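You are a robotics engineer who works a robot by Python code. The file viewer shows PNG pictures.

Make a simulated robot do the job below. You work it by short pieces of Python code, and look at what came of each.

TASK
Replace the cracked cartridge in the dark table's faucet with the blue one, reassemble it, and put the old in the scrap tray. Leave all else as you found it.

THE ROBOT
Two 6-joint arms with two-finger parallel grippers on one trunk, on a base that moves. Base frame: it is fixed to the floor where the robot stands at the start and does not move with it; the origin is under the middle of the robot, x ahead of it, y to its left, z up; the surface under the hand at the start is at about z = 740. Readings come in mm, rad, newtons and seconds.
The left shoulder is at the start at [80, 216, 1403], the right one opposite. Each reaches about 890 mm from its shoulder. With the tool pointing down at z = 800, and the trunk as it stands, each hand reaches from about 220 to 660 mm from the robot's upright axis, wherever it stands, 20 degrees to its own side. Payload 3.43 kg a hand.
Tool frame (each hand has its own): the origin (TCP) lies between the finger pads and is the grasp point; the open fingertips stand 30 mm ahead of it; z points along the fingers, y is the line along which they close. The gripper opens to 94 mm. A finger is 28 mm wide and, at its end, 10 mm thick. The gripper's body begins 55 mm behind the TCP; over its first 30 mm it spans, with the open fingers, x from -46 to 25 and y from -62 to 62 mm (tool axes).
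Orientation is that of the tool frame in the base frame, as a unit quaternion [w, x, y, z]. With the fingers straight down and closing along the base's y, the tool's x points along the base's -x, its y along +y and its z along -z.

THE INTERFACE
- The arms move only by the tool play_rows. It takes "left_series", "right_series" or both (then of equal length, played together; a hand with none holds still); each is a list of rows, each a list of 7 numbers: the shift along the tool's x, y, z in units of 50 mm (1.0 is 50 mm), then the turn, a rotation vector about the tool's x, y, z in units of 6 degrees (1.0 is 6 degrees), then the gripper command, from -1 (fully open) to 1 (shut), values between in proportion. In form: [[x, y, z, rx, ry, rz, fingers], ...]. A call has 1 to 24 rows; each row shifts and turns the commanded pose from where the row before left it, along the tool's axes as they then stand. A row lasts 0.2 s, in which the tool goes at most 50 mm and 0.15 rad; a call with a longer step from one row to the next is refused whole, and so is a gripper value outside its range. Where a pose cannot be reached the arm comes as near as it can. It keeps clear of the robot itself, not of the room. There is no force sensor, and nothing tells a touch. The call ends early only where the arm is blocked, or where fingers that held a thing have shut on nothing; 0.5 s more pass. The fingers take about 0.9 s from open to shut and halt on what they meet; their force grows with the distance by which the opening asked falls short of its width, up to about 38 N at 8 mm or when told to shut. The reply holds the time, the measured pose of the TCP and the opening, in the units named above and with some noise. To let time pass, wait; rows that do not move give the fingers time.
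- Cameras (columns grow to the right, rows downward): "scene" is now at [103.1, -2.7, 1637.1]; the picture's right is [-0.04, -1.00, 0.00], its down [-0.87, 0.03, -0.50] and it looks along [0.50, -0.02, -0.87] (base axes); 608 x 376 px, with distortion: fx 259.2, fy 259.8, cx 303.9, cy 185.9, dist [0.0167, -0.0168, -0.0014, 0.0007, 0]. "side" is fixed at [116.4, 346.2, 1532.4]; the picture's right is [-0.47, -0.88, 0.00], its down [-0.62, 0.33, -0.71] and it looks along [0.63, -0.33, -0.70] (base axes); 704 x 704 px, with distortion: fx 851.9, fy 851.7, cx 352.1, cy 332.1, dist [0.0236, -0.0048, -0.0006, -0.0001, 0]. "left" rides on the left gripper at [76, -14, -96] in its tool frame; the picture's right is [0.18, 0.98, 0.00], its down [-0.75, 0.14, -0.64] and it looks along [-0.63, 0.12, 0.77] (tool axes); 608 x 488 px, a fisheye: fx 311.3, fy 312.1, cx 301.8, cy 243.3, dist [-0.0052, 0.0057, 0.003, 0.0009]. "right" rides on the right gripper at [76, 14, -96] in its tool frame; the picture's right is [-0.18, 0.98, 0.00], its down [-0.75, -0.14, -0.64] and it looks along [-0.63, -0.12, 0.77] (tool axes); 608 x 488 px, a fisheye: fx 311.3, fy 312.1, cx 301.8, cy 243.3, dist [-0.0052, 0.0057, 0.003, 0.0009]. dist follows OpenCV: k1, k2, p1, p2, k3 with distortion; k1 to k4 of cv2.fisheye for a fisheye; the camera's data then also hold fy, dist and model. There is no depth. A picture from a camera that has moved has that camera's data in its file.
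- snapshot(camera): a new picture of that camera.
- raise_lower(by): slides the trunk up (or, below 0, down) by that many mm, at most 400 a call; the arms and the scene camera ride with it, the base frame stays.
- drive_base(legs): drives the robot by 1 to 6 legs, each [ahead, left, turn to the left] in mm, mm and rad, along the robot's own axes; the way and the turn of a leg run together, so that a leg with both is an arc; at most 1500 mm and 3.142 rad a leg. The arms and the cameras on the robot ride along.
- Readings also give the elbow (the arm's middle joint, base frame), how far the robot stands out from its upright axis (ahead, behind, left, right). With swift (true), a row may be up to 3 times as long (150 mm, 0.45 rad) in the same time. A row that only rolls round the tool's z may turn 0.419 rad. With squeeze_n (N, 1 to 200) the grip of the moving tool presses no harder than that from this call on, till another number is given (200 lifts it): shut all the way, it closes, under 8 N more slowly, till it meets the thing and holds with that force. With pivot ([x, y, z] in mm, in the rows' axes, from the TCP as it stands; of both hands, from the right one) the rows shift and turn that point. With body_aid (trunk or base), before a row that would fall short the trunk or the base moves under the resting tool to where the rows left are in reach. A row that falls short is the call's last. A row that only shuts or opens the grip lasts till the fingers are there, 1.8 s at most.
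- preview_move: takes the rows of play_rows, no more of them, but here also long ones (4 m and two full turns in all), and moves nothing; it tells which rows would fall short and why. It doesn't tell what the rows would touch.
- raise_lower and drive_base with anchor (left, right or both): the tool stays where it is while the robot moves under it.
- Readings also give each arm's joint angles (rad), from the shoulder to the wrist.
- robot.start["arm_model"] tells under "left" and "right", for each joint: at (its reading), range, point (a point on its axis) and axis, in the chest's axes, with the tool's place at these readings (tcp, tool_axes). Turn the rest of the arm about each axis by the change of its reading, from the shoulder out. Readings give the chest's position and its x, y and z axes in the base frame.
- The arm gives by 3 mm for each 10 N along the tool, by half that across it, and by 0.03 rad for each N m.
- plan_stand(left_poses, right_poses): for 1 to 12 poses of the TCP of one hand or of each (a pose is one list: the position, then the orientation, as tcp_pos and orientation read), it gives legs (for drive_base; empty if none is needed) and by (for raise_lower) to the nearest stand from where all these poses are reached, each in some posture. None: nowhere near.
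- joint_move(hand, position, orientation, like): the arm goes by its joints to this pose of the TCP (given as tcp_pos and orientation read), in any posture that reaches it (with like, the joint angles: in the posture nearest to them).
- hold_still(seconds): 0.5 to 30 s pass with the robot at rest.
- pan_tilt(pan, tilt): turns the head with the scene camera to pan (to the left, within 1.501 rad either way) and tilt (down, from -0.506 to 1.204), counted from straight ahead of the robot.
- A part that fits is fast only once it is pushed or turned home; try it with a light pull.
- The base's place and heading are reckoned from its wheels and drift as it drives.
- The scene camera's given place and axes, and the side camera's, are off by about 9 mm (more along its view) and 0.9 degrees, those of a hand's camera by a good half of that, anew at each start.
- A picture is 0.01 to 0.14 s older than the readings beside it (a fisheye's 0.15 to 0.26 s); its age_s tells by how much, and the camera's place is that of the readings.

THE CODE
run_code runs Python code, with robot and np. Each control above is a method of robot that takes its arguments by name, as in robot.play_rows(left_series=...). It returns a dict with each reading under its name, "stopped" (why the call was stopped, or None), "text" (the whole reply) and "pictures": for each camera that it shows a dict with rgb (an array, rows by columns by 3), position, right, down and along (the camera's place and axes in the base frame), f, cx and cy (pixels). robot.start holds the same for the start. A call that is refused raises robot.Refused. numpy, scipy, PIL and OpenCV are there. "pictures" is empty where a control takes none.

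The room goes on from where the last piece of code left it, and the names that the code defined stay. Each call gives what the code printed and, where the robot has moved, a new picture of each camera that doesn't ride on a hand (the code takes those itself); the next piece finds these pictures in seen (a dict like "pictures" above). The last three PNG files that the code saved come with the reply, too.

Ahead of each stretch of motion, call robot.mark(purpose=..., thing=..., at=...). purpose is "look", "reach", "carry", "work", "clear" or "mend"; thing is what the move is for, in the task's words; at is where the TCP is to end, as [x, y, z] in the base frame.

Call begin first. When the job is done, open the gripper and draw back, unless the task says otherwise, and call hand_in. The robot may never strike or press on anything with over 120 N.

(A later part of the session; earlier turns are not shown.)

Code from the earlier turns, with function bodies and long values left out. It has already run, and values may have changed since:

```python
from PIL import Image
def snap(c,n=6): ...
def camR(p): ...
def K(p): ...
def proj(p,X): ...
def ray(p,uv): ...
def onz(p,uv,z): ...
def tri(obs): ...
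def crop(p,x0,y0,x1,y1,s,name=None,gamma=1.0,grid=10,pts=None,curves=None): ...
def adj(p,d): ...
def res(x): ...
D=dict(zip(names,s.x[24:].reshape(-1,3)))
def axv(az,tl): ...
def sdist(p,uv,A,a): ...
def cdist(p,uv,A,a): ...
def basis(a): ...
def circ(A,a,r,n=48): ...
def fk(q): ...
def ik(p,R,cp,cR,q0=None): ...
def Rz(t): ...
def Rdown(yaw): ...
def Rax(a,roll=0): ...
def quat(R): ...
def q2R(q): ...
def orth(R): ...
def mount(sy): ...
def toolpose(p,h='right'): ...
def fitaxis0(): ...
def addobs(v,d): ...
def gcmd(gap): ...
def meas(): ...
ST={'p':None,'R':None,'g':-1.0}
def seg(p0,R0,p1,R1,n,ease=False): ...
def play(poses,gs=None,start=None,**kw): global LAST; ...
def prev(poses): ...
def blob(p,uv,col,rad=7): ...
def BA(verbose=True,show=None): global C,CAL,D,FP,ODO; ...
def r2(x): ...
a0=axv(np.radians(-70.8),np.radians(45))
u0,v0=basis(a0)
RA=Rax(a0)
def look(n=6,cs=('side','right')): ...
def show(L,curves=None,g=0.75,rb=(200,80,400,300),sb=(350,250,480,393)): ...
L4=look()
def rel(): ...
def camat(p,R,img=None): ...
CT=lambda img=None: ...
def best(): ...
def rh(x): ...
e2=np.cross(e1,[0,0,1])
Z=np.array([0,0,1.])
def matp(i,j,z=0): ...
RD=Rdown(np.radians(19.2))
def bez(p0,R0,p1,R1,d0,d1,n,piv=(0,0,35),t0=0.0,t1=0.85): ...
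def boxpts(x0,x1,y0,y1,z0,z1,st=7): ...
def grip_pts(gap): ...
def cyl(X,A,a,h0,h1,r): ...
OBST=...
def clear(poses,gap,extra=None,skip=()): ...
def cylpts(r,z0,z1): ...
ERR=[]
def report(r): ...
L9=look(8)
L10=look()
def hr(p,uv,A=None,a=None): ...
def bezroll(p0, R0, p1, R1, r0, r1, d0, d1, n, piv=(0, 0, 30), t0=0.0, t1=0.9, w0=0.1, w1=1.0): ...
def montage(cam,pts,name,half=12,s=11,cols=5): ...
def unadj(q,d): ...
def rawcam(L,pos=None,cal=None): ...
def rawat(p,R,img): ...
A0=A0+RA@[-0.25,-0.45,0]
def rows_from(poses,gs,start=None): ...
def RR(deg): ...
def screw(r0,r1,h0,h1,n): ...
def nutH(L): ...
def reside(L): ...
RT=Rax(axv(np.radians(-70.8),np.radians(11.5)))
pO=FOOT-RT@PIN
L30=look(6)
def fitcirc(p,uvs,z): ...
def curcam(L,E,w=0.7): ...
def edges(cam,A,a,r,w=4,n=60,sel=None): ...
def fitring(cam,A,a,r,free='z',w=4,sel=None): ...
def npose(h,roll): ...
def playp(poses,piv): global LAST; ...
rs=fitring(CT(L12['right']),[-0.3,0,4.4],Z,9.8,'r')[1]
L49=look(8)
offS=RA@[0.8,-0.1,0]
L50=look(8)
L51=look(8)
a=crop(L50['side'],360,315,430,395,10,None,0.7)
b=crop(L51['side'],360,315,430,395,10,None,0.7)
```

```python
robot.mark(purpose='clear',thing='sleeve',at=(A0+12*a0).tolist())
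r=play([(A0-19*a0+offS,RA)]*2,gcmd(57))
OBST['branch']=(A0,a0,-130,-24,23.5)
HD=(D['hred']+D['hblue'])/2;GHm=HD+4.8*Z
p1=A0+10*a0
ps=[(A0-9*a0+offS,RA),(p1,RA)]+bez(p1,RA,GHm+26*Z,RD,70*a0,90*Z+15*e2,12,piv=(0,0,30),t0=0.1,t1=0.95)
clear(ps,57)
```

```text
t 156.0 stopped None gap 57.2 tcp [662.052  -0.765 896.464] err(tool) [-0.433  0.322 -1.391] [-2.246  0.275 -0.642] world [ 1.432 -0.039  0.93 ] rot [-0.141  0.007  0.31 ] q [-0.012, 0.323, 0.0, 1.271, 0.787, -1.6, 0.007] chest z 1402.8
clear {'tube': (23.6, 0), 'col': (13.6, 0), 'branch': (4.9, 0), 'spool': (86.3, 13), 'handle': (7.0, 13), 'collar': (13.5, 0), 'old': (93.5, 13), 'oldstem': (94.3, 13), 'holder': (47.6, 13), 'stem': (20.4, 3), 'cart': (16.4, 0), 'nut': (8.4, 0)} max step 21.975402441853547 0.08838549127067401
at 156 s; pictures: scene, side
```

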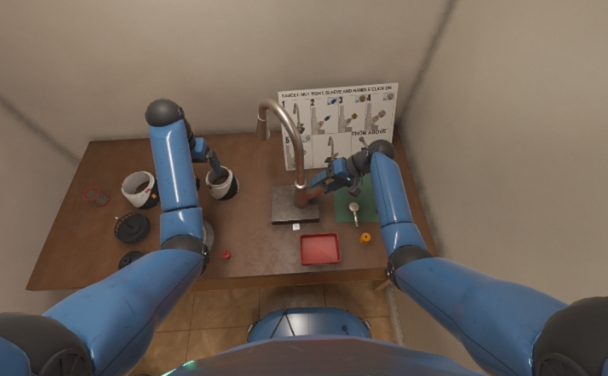

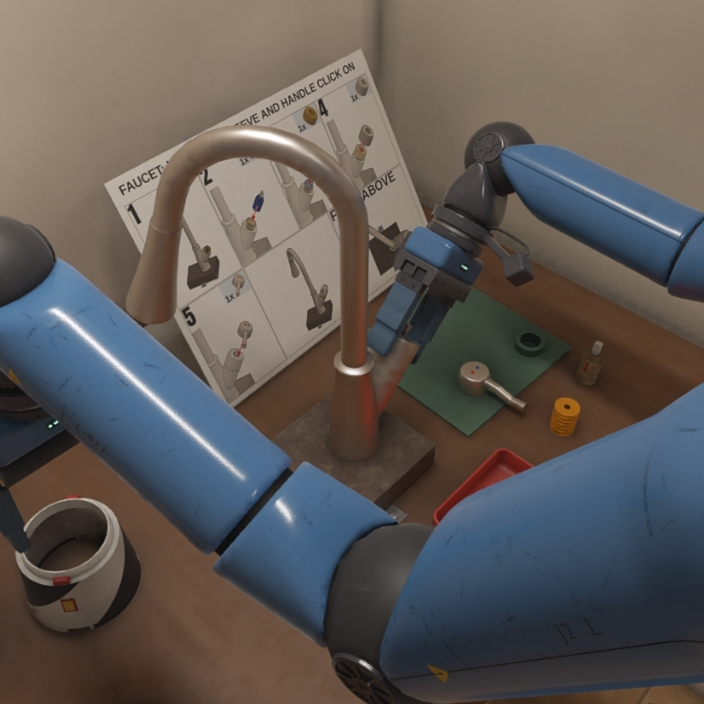

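```python
robot.mark(purpose='reach',thing='faucet handle',at=GHm.tolist())
r=play(ps+ps[-1:])
L52=look(8);E52=ERR[-1][1];c52=curcam(L52,E52)
pb,prd=proj(c52,[D['hblue'],D['hred']])
b_=blob(c52,pb,'b',8);r_=blob(c52,prd,'r',8);print(pb,b_,prd,r_)
HDn=(onz(c52,b_,770.8)+onz(c52,r_,770.8))/2;print(HDn,HD)
crop(c52,200,0,380,260,4,'a.png',0.75,pts=proj(c52,[HDn+RD@[75.4,0,12.5]]))
```

```text
t 159.2 stopped None gap 57.2 tcp [ 670.22  -111.7    801.973] err(tool) [ 0.149  0.216 -0.041] [-0.219  0.723 -0.269] world [-0.121  0.455  0.155] rot [0.08  0.262 0.076] q [-0.096, 0.25, 0.0, 1.271, 0.002, -1.524, 0.066] chest z 1402.8
[282.19  191.263] (np.float64(280.3424929351972), np.float64(190.46118924141427)) [303.884 187.374] (np.float64(301.9724630831425), np.float64(186.71749797589536))
[ 670.376 -112.734  770.8  ] [ 670.431 -111.855  771.131]
at 159 s; pictures: scene, side, a.png
```

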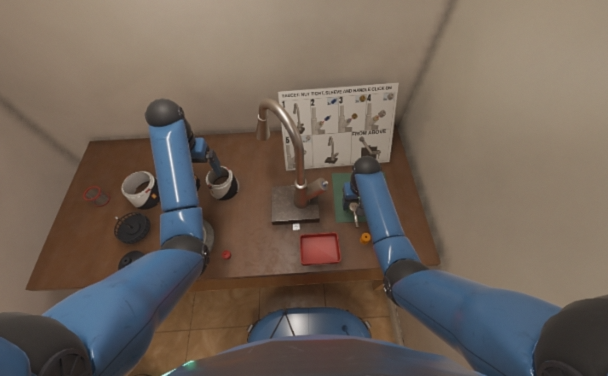

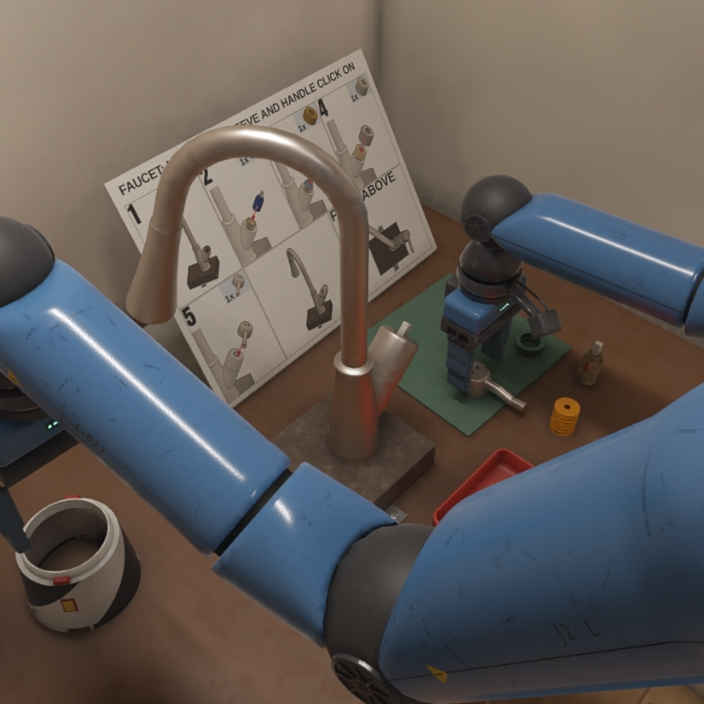

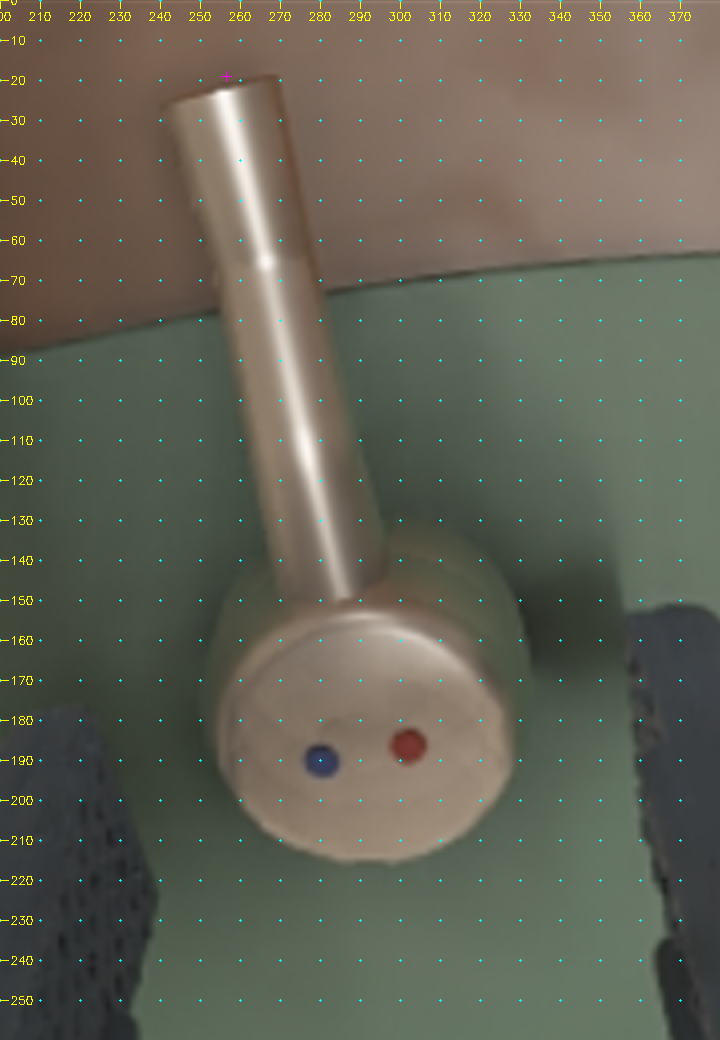

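```python
GHm=np.array([670.6,-112.7,776.4])
r=play(seg(ST['p'],ST['R'],GHm,RD,3,True)+[(GHm,RD)]*2,[gcmd(57)]*3+[1,1])
L53=look(8)
for L in (L4,L53): print(blob(L['right'],(279,225),'b',9),blob(L['right'],(305,221),'r',9))
a=crop(L4['right'],215,0,365,265,4,None,0.75);b=crop(L53['right'],215,0,365,265,4,None,0.75)
Image.fromarray(np.hstack([a,b])).save('a.png')
```

```text
t 161.2 stopped None gap 40.2 tcp [ 669.289 -111.502  777.082] err(tool) [ 0.844  1.562 -0.682] [ 0.325 -0.628 -0.2  ] world [-0.705  0.249  0.441] rot [-0.283  0.416  0.147] q [-0.093, 0.267, 0.0, 1.162, 0.003, -1.435, 0.061] chest z 1402.8
(np.float64(278.98557076097137), np.float64(225.34125899141682)) (np.float64(304.8072716850867), np.float64(222.0922528745454))
(np.float64(279.4038067267561), np.float64(225.14242016583756)) (np.float64(304.59710597366654), np.float64(221.4907528374655))
at 161 s; pictures: scene, side, a.png
```

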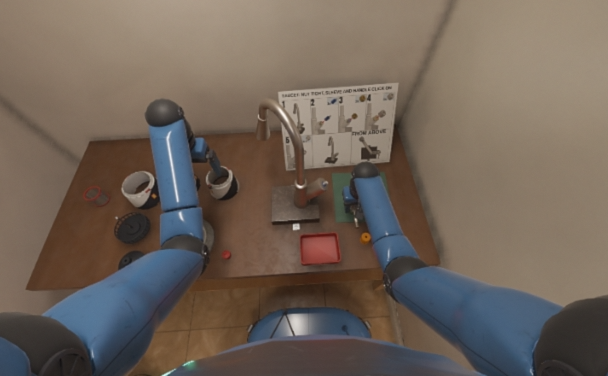

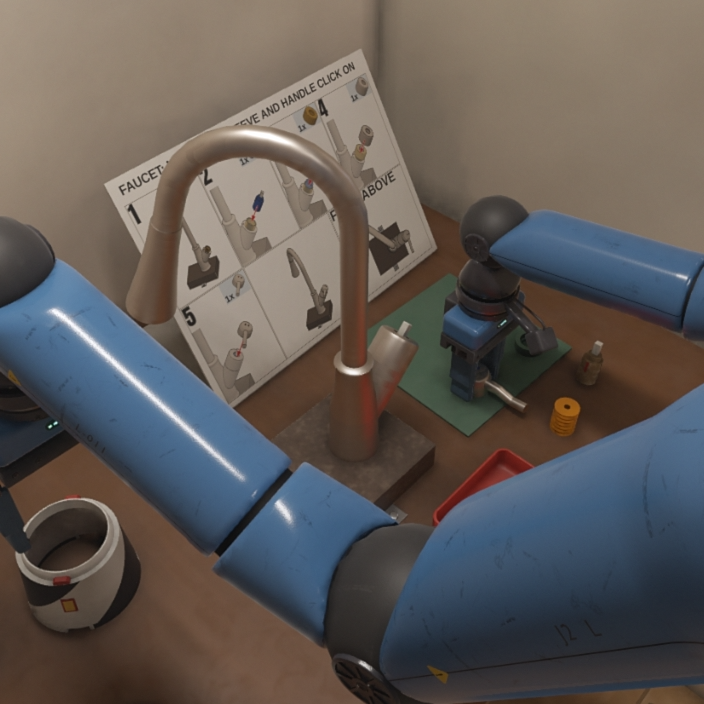

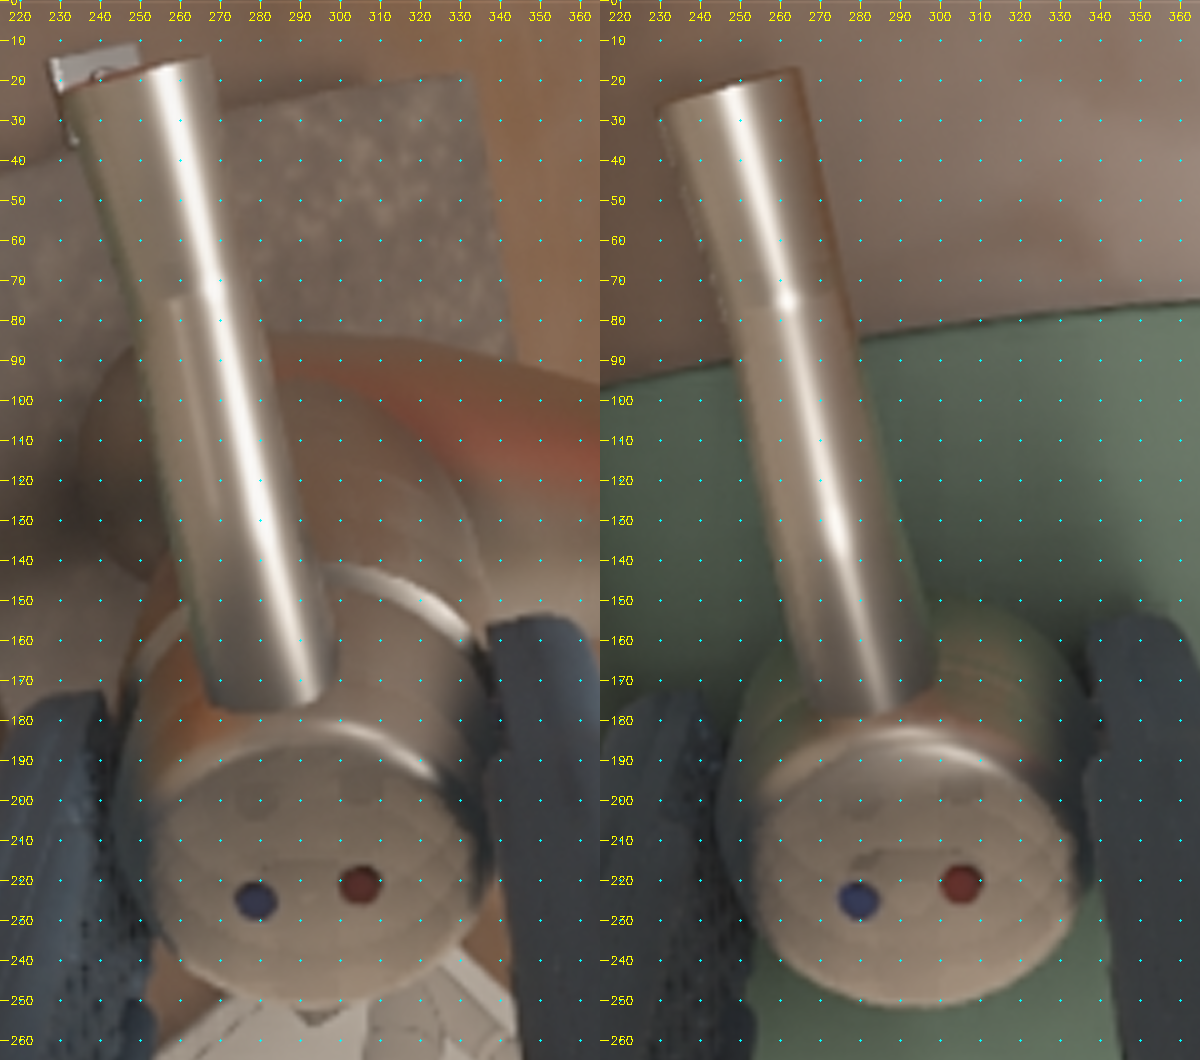

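```python
del OBST['handle']
RH=RR(0.3);offH=RA@[1.3,0.2,0]
p1=ST['p']+8*Z
ps=[(p1,RD)]+bez(p1,RD,A0+40*a0+offH,RH,110*Z+25*e2,45*a0,12,piv=(0,0,33),t0=0.05,t1=0.9)+[(A0+h*a0+offH,RH) for h in (33,28.5,28.5)]
clear(ps[:-3],41,np.vstack([cylpts(21,8,33.5),boxpts(20,76,-6,6,12,26)]))
robot.mark(purpose='carry',thing='faucet handle',at=(A0+9.6*a0).tolist())
r=play(ps)
L54=look(10)
print(blob(L54['right'],(279,225),'b',9),blob(L54['right'],(305,221),'r',9))
ct=CT(L54['right'])
print('L4 dots',[onz(CT(),(291.9,223.7),z) for z in (4,5,6)])
sel=lambda q:(q[1]<150)&((q[0]>298)|(q[0]<262))
print('sleeve rim now',fitring(ct,[-0.5,0,28.5+26],Z,23.0,'r',w=4,sel=sel))
print('sleeve rim L9',fitring(CT(L9['right']),[-0.5,0,26+26],Z,23.0,'r',w=4,sel=sel),fitring(CT(L9['right']),[-0.5,0,26+24.2],Z,rs,'r',w=4))
crop(ct,215,0,365,265,4,'a.png',0.7,curves=[proj(ct,circ(np.array([-0.9,0,54.5]),Z,23.0))])
crop(L54['side'],370,285,485,375,11,'b.png',0.75,curves=[proj(L54['side'],[A0+h*a0 for h in (-70,20)]),proj(L54['side'],[D['lever']+h*a0 for h in (0,30)])])
```

```text
clear {'tube': (63.7, 12), 'col': (59.5, 12), 'branch': (30.3, 0), 'spool': (25.5, 2), 'collar': (49.4, 0), 'old': (89.3, 1), 'oldstem': (84.6, 0), 'holder': (49.0, 0), 'stem': (20.7, 12), 'cart': (33.4, 12), 'nut': (35.5, 12)} max step 23.24910209226396 0.08838735323460319
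t 164.5 stopped None gap 40.2 tcp [671.572 -31.641 929.258] err(tool) [0.233 0.378 0.087] [-1.358 -0.858  0.763] world [ 0.488  0.306 -0.473] rot [0.062 0.166 0.494] q [0.058, 0.323, 0.0, 1.374, 0.791, -1.726, 0.038] chest z 1402.7
(np.float64(279.68578225566927), np.float64(225.2184893884797)) (np.float64(304.7095219630431), np.float64(222.02196461058983))
L4 dots [array([0.53 , 0.077, 4.   ]), array([-0.201, -0.095,  5.   ]), array([-0.933, -0.267,  6.   ])]
sleeve rim now (array([ 0.206,  1.02 , 54.5  ]), np.float64(22.499970510031353), 13, 0.10369213829912524)
sleeve rim L9 (array([-1.11 , -0.034, 52.   ]), np.float64(23.054699978957505), 12, 0.08174674963029022) (array([-0.673, -0.038, 50.2  ]), np.float64(9.72411623781534), 53, 0.158234295277789)
at 165 s; pictures: scene, side, a.png, b.png
```

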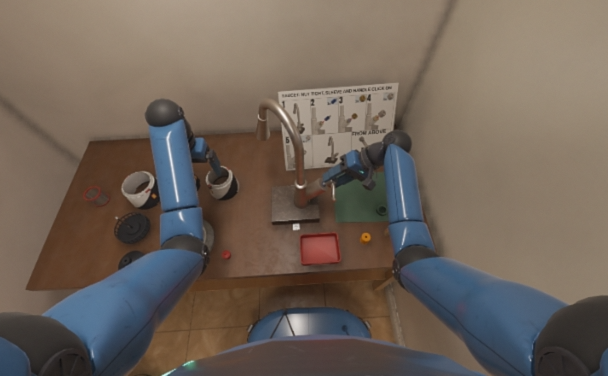

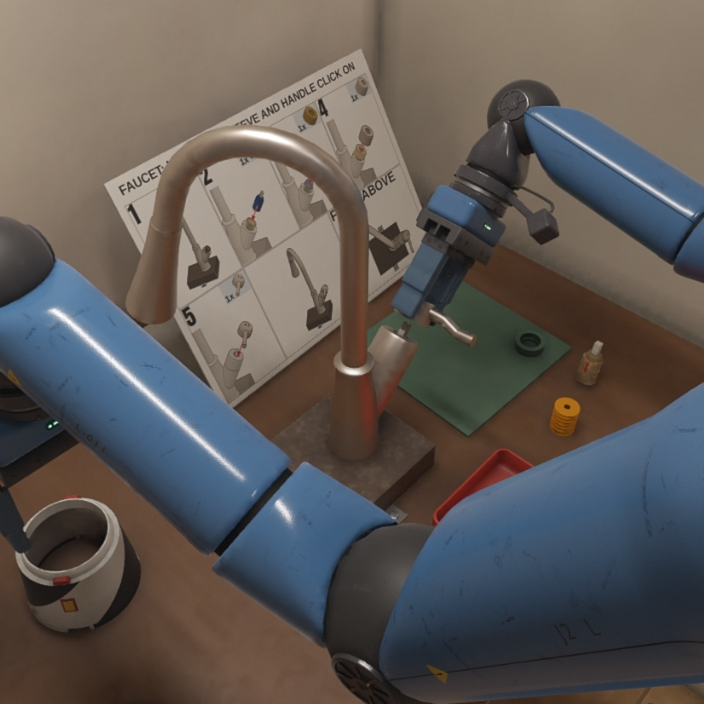

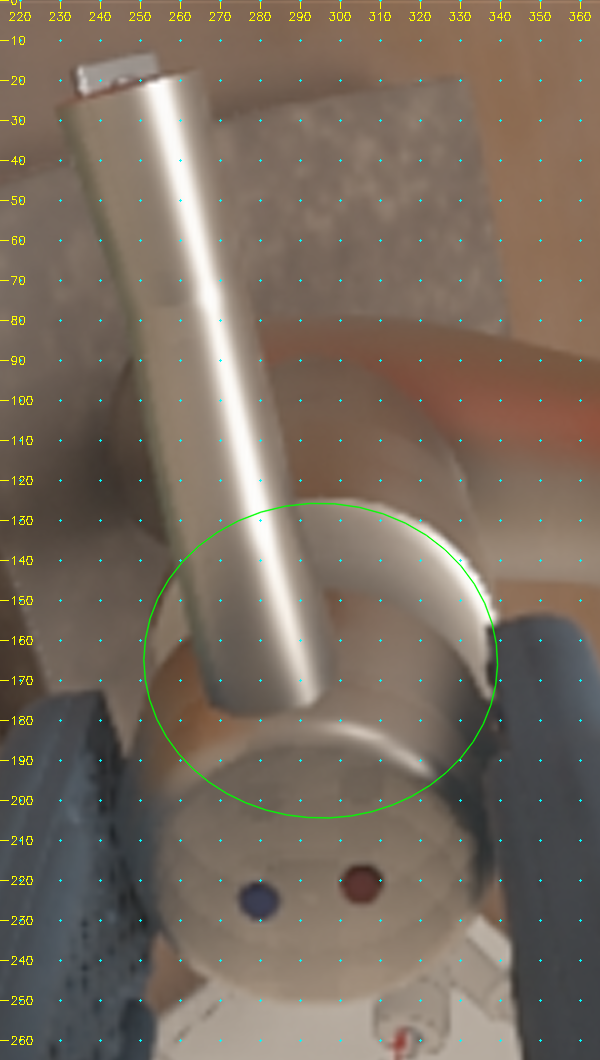

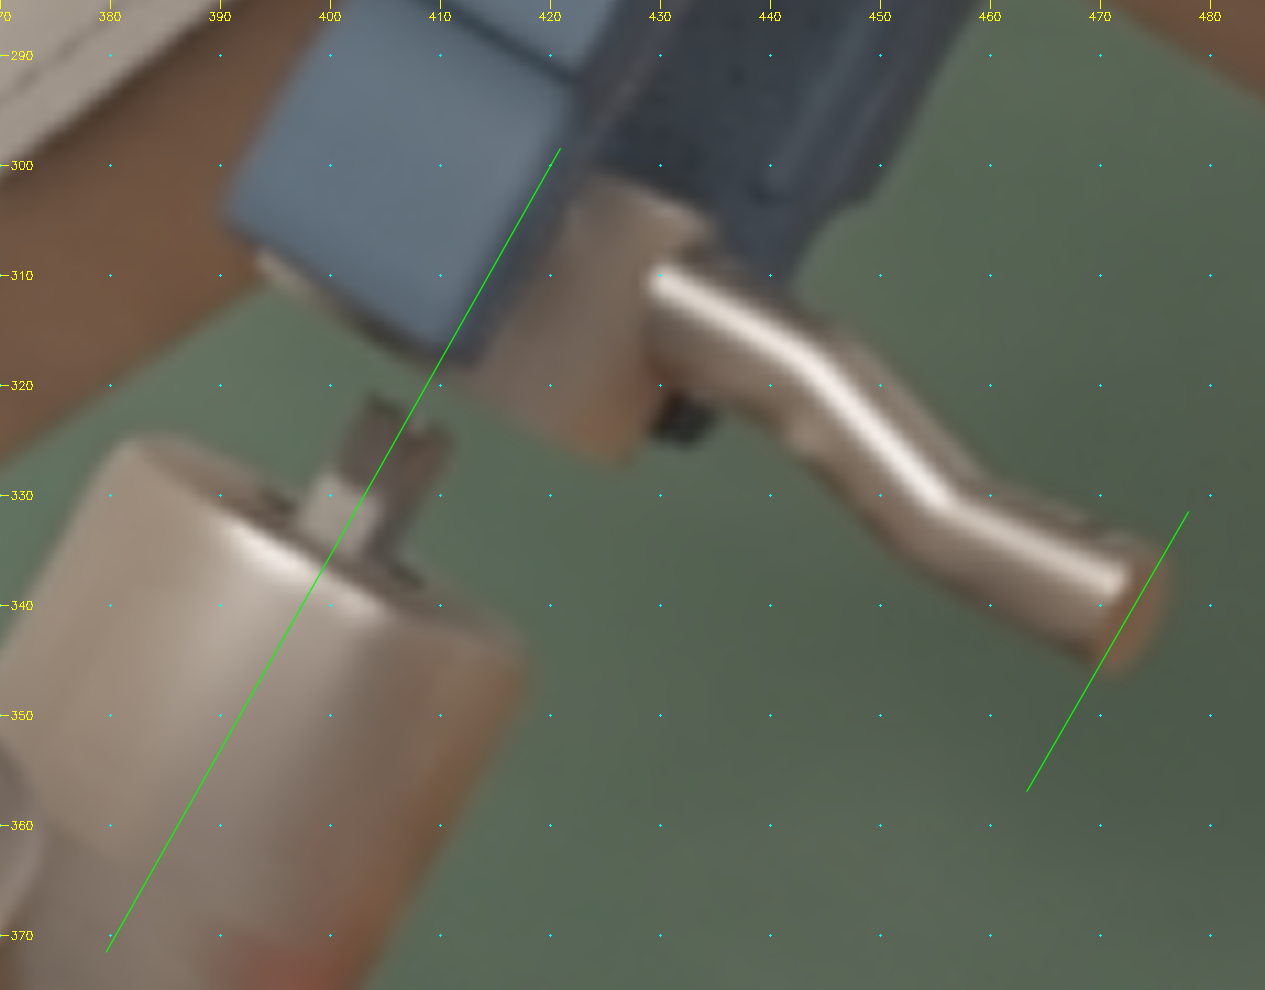

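```python
offH=RA@[1.2,0.55,0]
r=play([(A0+h*a0+offH,RH) for h in (26,24,22,19.5,17,14)])
L55=look(8);print(rel(),blob(L55['right'],(279,225),'b',9),blob(L55['right'],(305,221),'r',9))
crop(L55['right'],215,0,365,265,4,'a.png',0.7)
crop(L55['side'],370,285,485,375,11,'b.png',0.75,curves=[proj(L54['side'],[D['lever']+h*a0 for h in (0,30)])])
```

```text
t 166.1 stopped None gap 40.2 tcp [670.027 -22.25  919.12 ] err(tool) [-1.302 -0.503 -0.613] [-0.757  0.657 -0.837] world [ 1.125 -0.097  0.564] rot [0.114 0.203 0.551] q [0.035, 0.323, 0.0, 1.344, 0.787, -1.689, 0.033] chest z 1402.7
(array([ -0.099,   0.041, -14.613]), array([0.113, 0.203, 0.851])) (np.float64(279.6698999649233), np.float64(225.19862953873766)) (np.float64(304.6858614208153), np.float64(221.94473034025975))
at 166 s; pictures: scene, side, a.png, b.png
```

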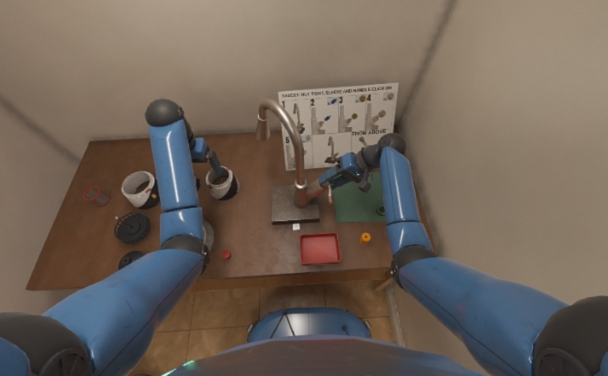

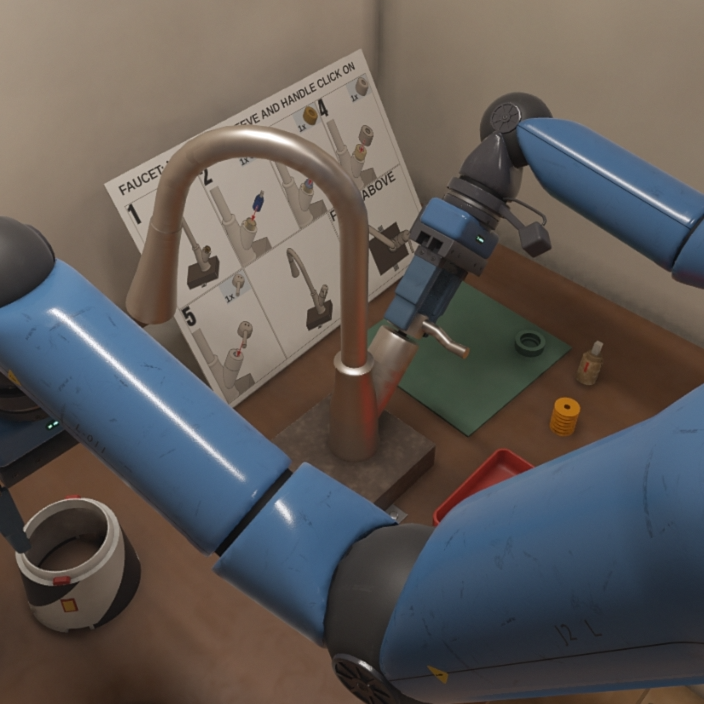

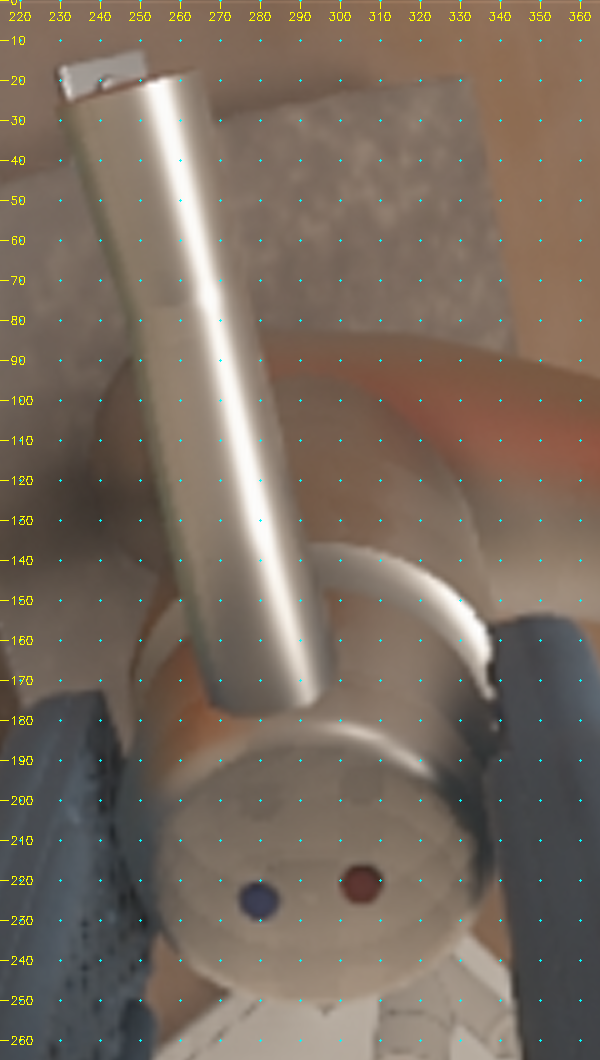

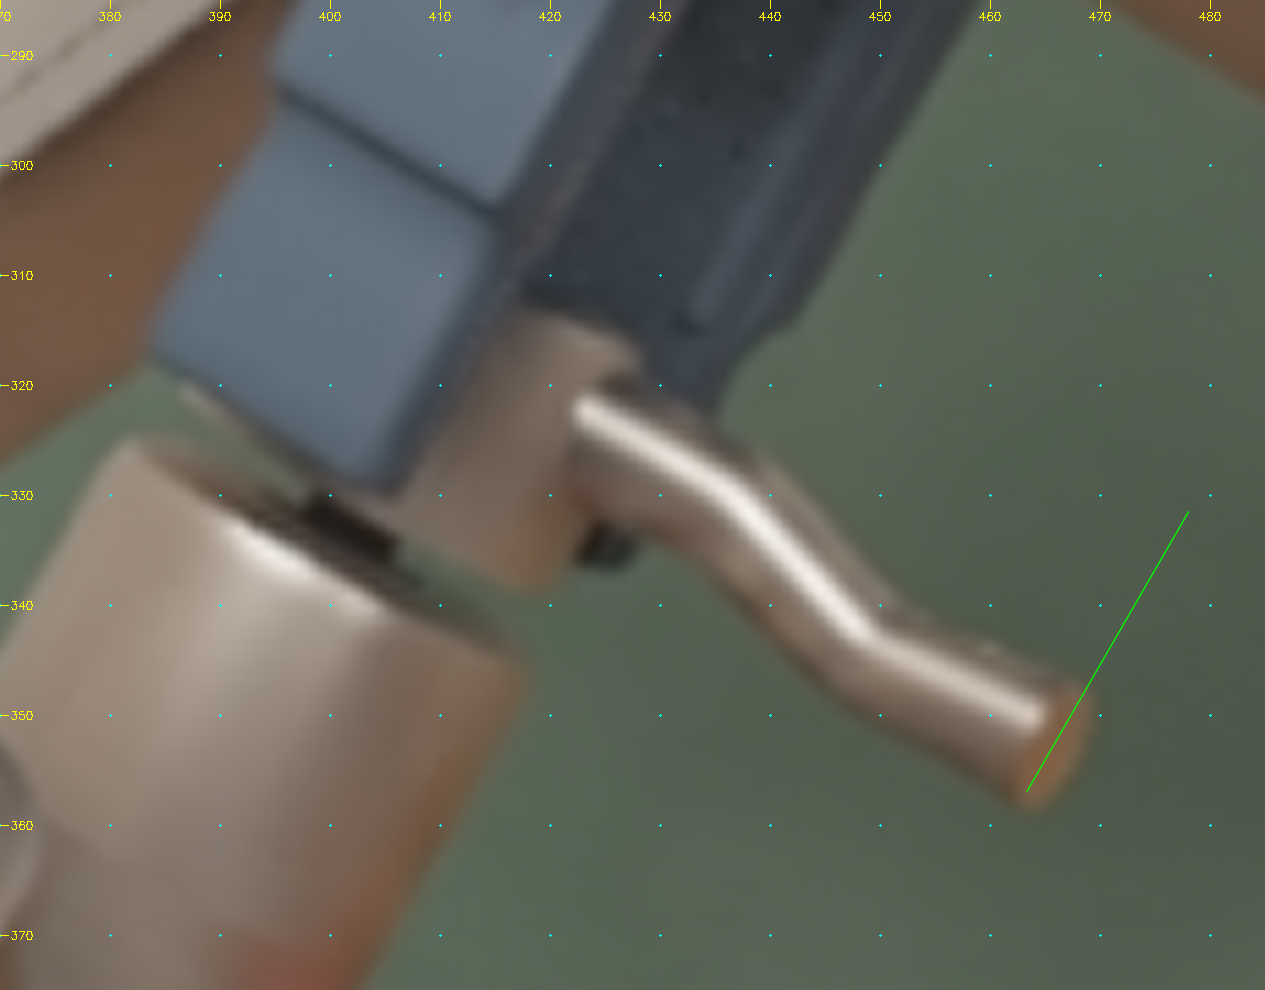

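```python
robot.mark(purpose='work',thing='faucet handle',at=(A0+9.4*a0).tolist())
offH=RA@[1.1,0.4,0]
r=play([(A0+h*a0+offH,RH) for h in (11.5,9,7,5,3,3)])
L56=look(8);print(rel(),blob(L56['right'],(279,225),'b',9),blob(L56['right'],(305,221),'r',9))
a=crop(L4['side'],370,305,480,375,10,None,0.7);b=crop(L56['side'],370,305,480,375,10,None,0.7)
Image.fromarray(np.vstack([a,b])).save('b.png')
```

```text
t 167.4 stopped None gap 40.2 tcp [667.396 -19.377 916.24 ] err(tool) [ 0.342  0.133 -7.047] [-0.261 -0.253 -6.389] world [ 1.537 -4.539  4.708] rot [-0.151  0.104  0.484] q [0.026, 0.323, 0.0, 1.33, 0.789, -1.672, 0.03] chest z 1403.5
(array([  1.441,   0.534, -10.047]), array([-0.151,  0.104,  0.784])) (np.float64(279.62262955049704), np.float64(225.51728114919655)) (np.float64(304.7792191344171), np.float64(222.04382862928279))
at 167 s; pictures: scene, side, b.png
```

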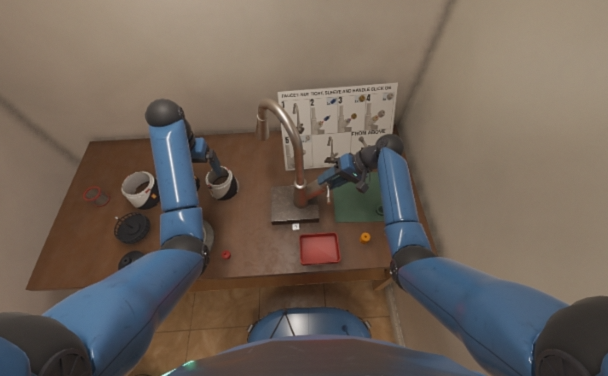

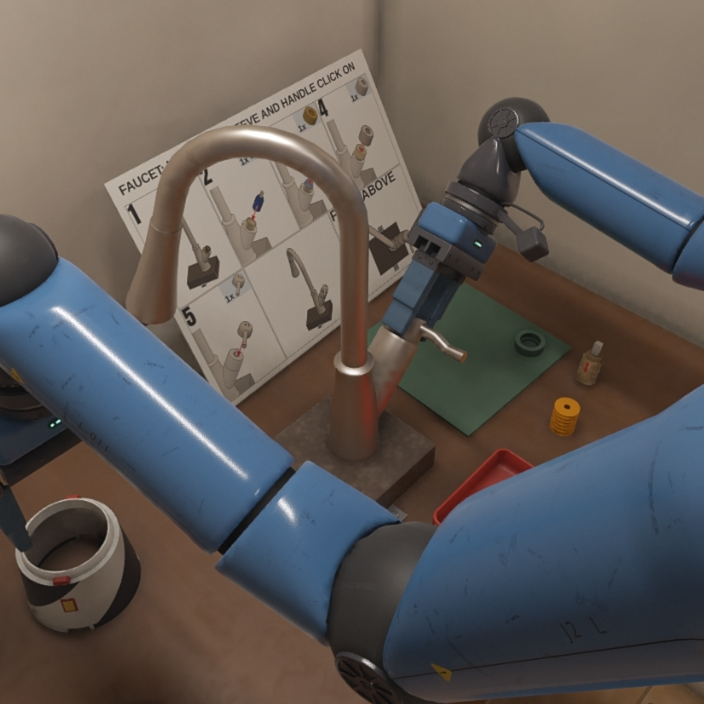

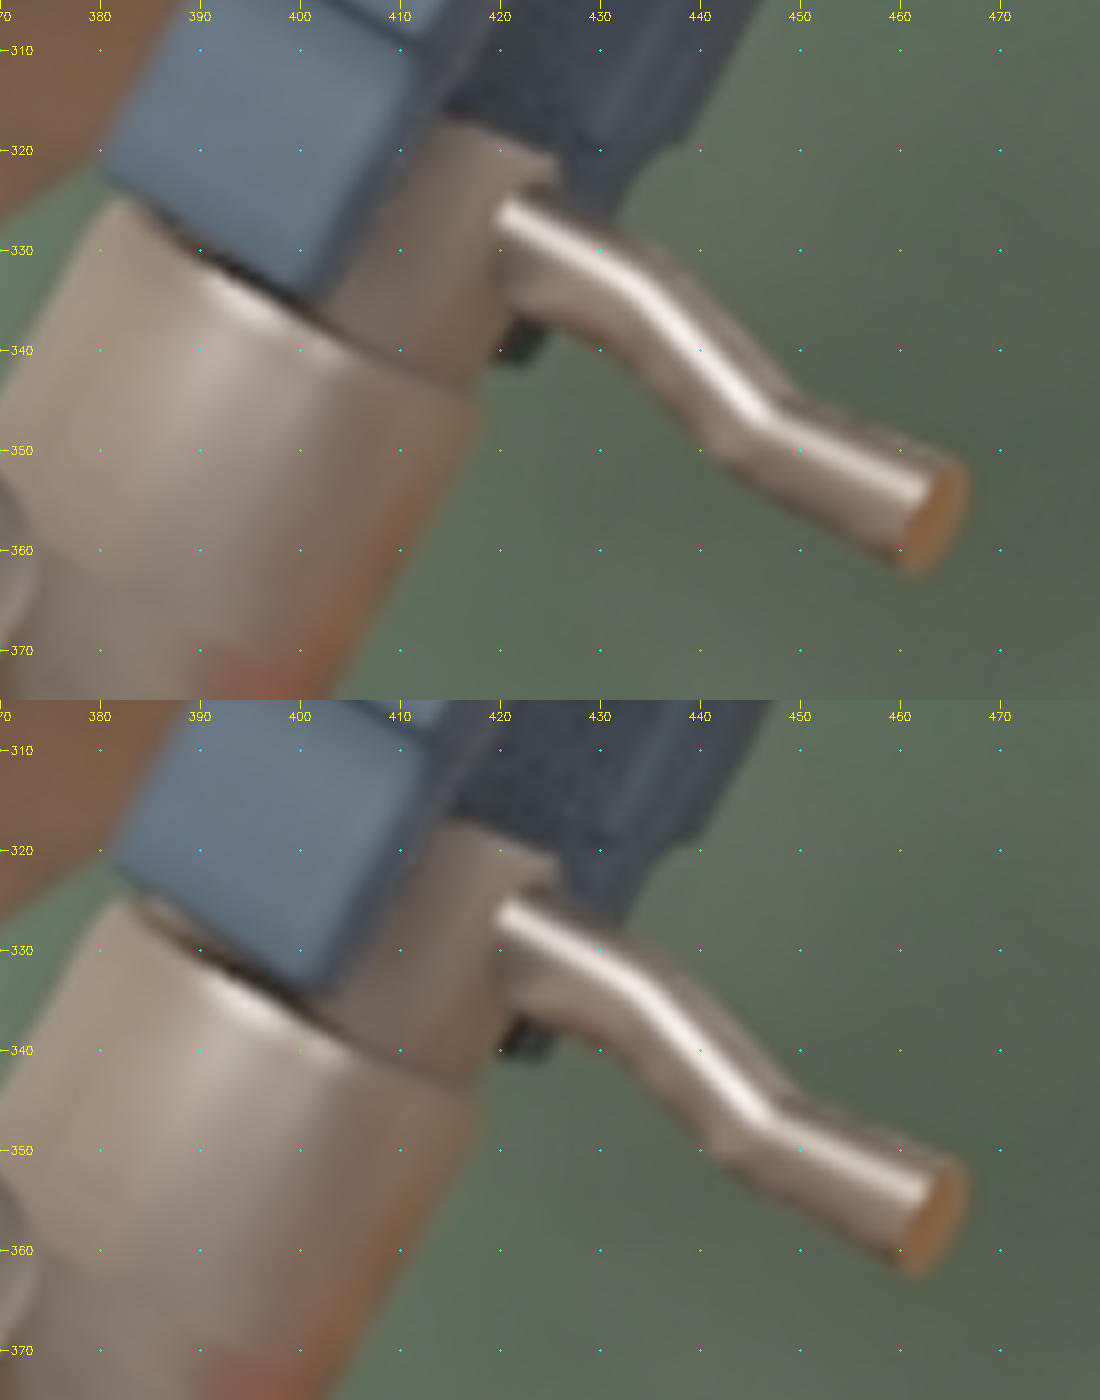

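```python
r=play([(A0+h*a0+offH,RH) for h in (7,10,11.8,11.8)])
L57=look(8);print(rel(),blob(L57['right'],(279,225),'b',9),blob(L57['right'],(305,221),'r',9))
a=crop(L56['side'],370,305,480,375,10,None,0.7);b=crop(L57['side'],370,305,480,375,10,None,0.7)
Image.fromarray(np.vstack([a,b])).save('b.png')
```

```text
t 168.3 stopped None gap 40.2 tcp [667.422 -19.382 916.286] err(tool) [0.319 0.156 1.711] [-0.261 -0.253  2.411] world [-0.496  1.334 -1.492] rot [-0.144  0.145  0.495] q [0.031, 0.319, 0.0, 1.337, 0.791, -1.677, 0.028] chest z 1402.9
(array([  1.418,   0.557, -10.089]), array([-0.144,  0.144,  0.795])) (np.float64(279.6253176391912), np.float64(225.50110729227023)) (np.float64(304.7405472170061), np.float64(222.06030682440752))
at 168 s; pictures: scene, side, b.png
```

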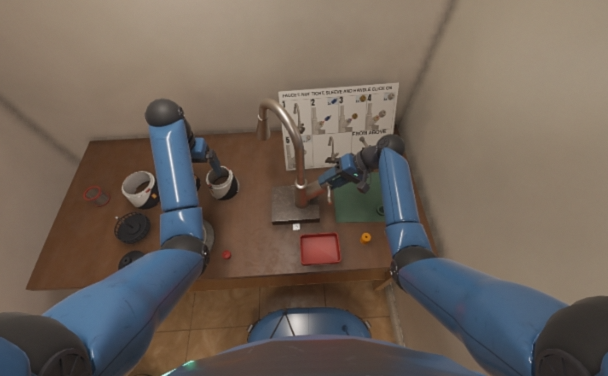

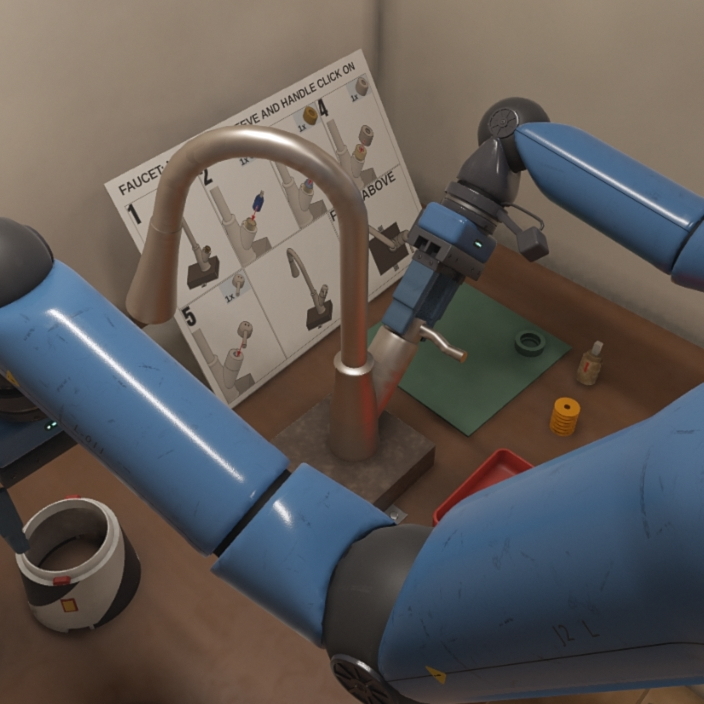

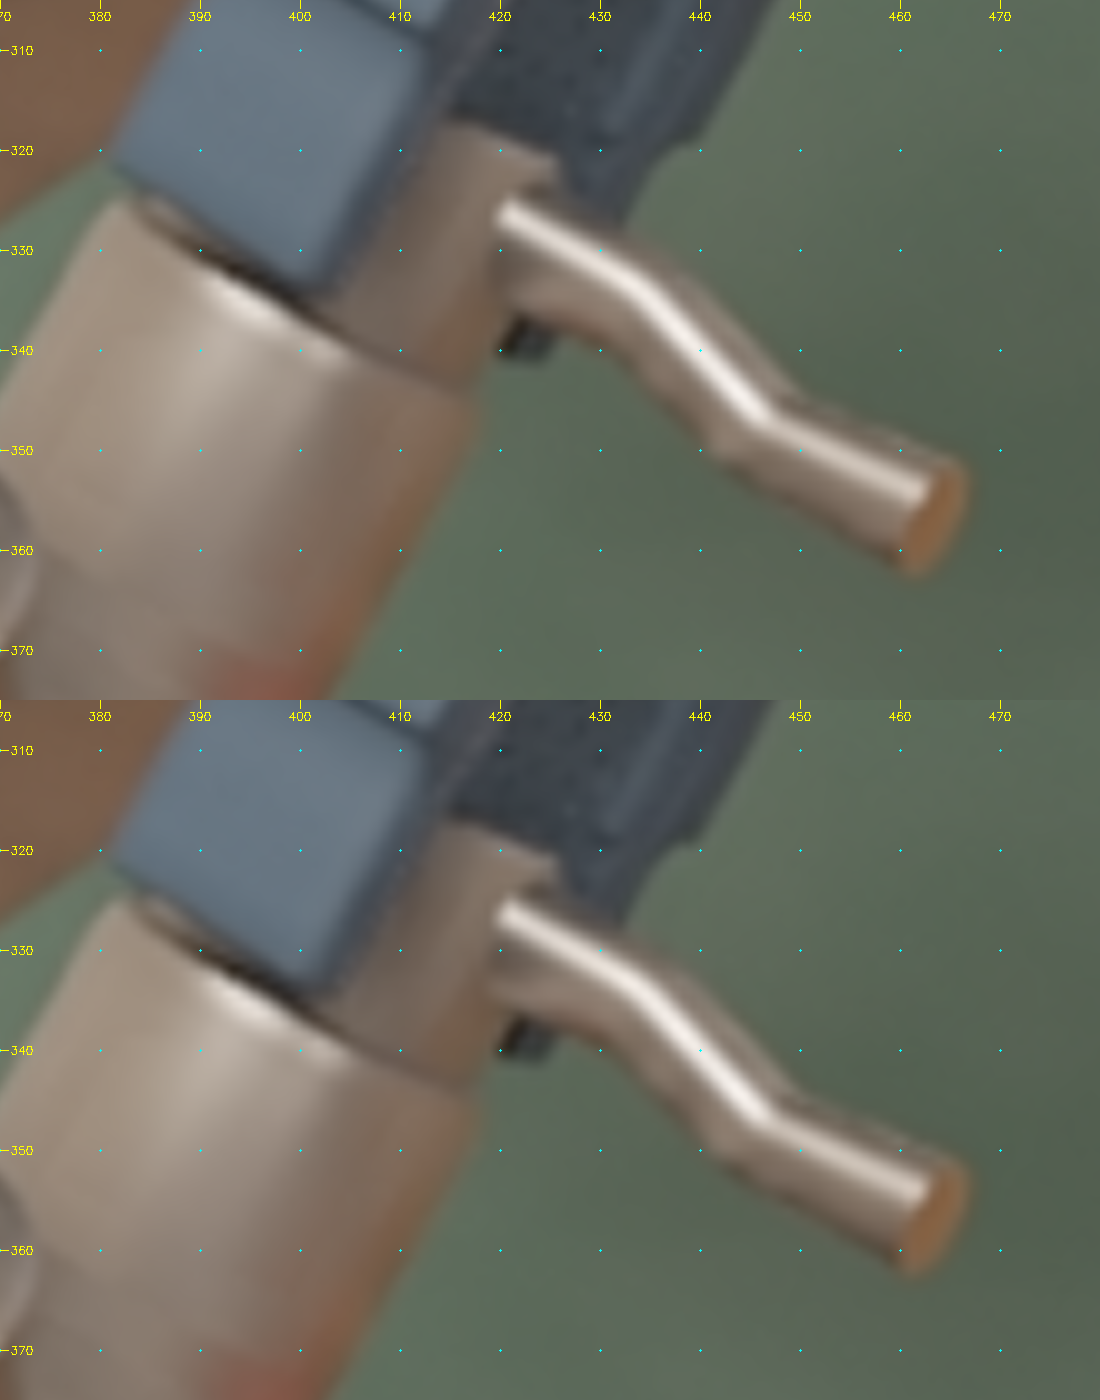

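```python
robot.mark(purpose='clear',thing='faucet handle',at=(A0+40*a0).tolist())
r=play([(A0+10.3*a0+offH,RH)]*2,gcmd(58))
OBST['hub']=(A0,a0,-25,3,21);OBST['lever']=(A0-10*a0,-u0,0,77,9)
for k in ('collar','cart','nut','stem'): OBST.pop(k)
GO=pO+[-0.6,0.3,-0.8];ao=-RT[:,2]
p1=A0+32*a0
ps=[(A0+19*a0+offH,RH),(p1,RA)]+bez(p1,RA,GO+24*ao,RT,60*a0,80*ao,12,piv=(0,0,30),t0=0.1,t1=0.9)
clear(ps,58);clear(ps[6:],42)
```

```text
t 169.2 stopped None gap 58.0 tcp [669.239 -20.024 917.756] err(tool) [-1.185  0.353 -1.679] [-2.534 -0.787  0.789] world [1.911 0.162 0.154] rot [-0.118 -0.018  0.444] q [0.031, 0.321, 0.0, 1.335, 0.791, -1.677, 0.03] chest z 1404.1
clear {'tube': (42.7, 0), 'col': (36.8, 0), 'branch': (14.0, 0), 'spool': (45.7, 13), 'old': (22.2, 13), 'oldstem': (19.6, 12), 'holder': (66.4, 13), 'hub': (7.6, 0), 'lever': (19.5, 0)} max step 32.154907578808505 0.06964391188863912
clear {'tube': (159.0, 0), 'col': (149.5, 0), 'branch': (95.1, 0), 'spool': (51.9, 7), 'old': (17.0, 7), 'oldstem': (11.8, 6), 'holder': (64.3, 7), 'hub': (71.4, 0), 'lever': (78.6, 0)} max step 123.11877829349274 0.2227600278031385
at 169 s; pictures: scene, side
```

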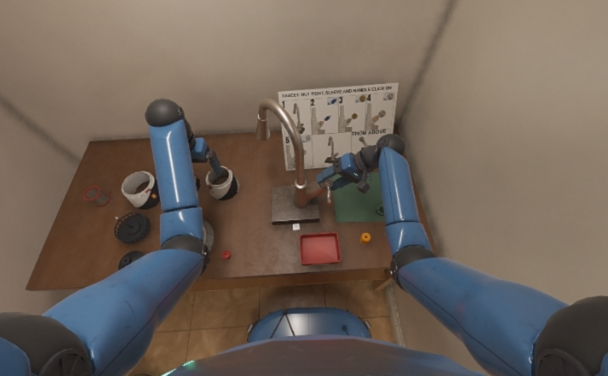

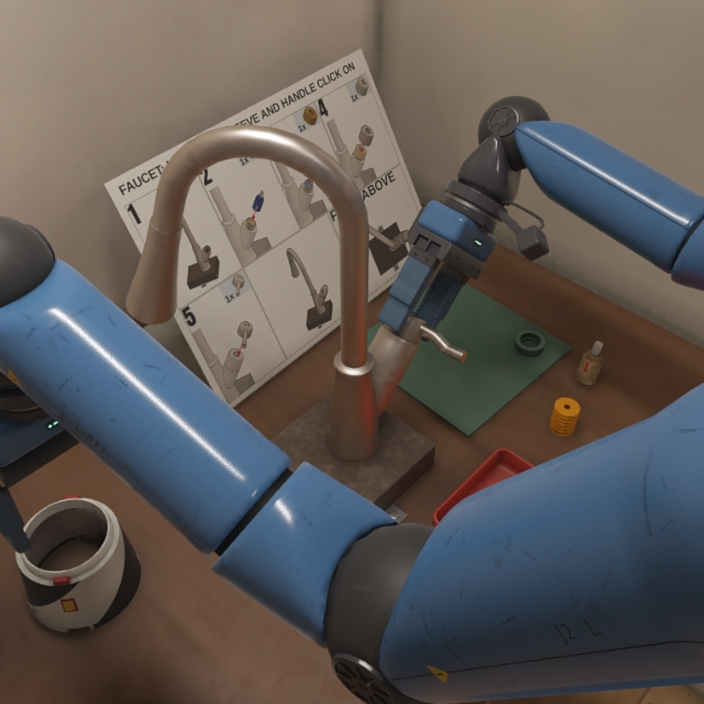

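```python
robot.mark(purpose='reach',thing='cracked cartridge',at=GO.tolist())
ps2=ps+[(GO+d*ao,RT) for d in (15,7,2,0)]
r=play(ps2,[gcmd(58)]*6+[gcmd(42)]*(len(ps2)-6))
L58=look(6)
a=crop(L30['right'],230,120,360,260,5,None,0.65);b=crop(L58['right'],230,120,360,260,5,None,0.65)
Image.fromarray(np.hstack([a,b])).save('a.png')
```

```text
t 173.3 stopped None gap 42.1 tcp [ 617.623 -251.934  799.006] err(tool) [ 0.693  1.591 -0.593] [1.085 1.129 0.953] world [-1.29   1.     0.095] rot [-0.005  0.193  0.304] q [0.326, 0.037, 0.0, 1.515, 0.188, -1.627, -0.351] chest z 1404.0
at 173 s; pictures: scene, side, a.png
```

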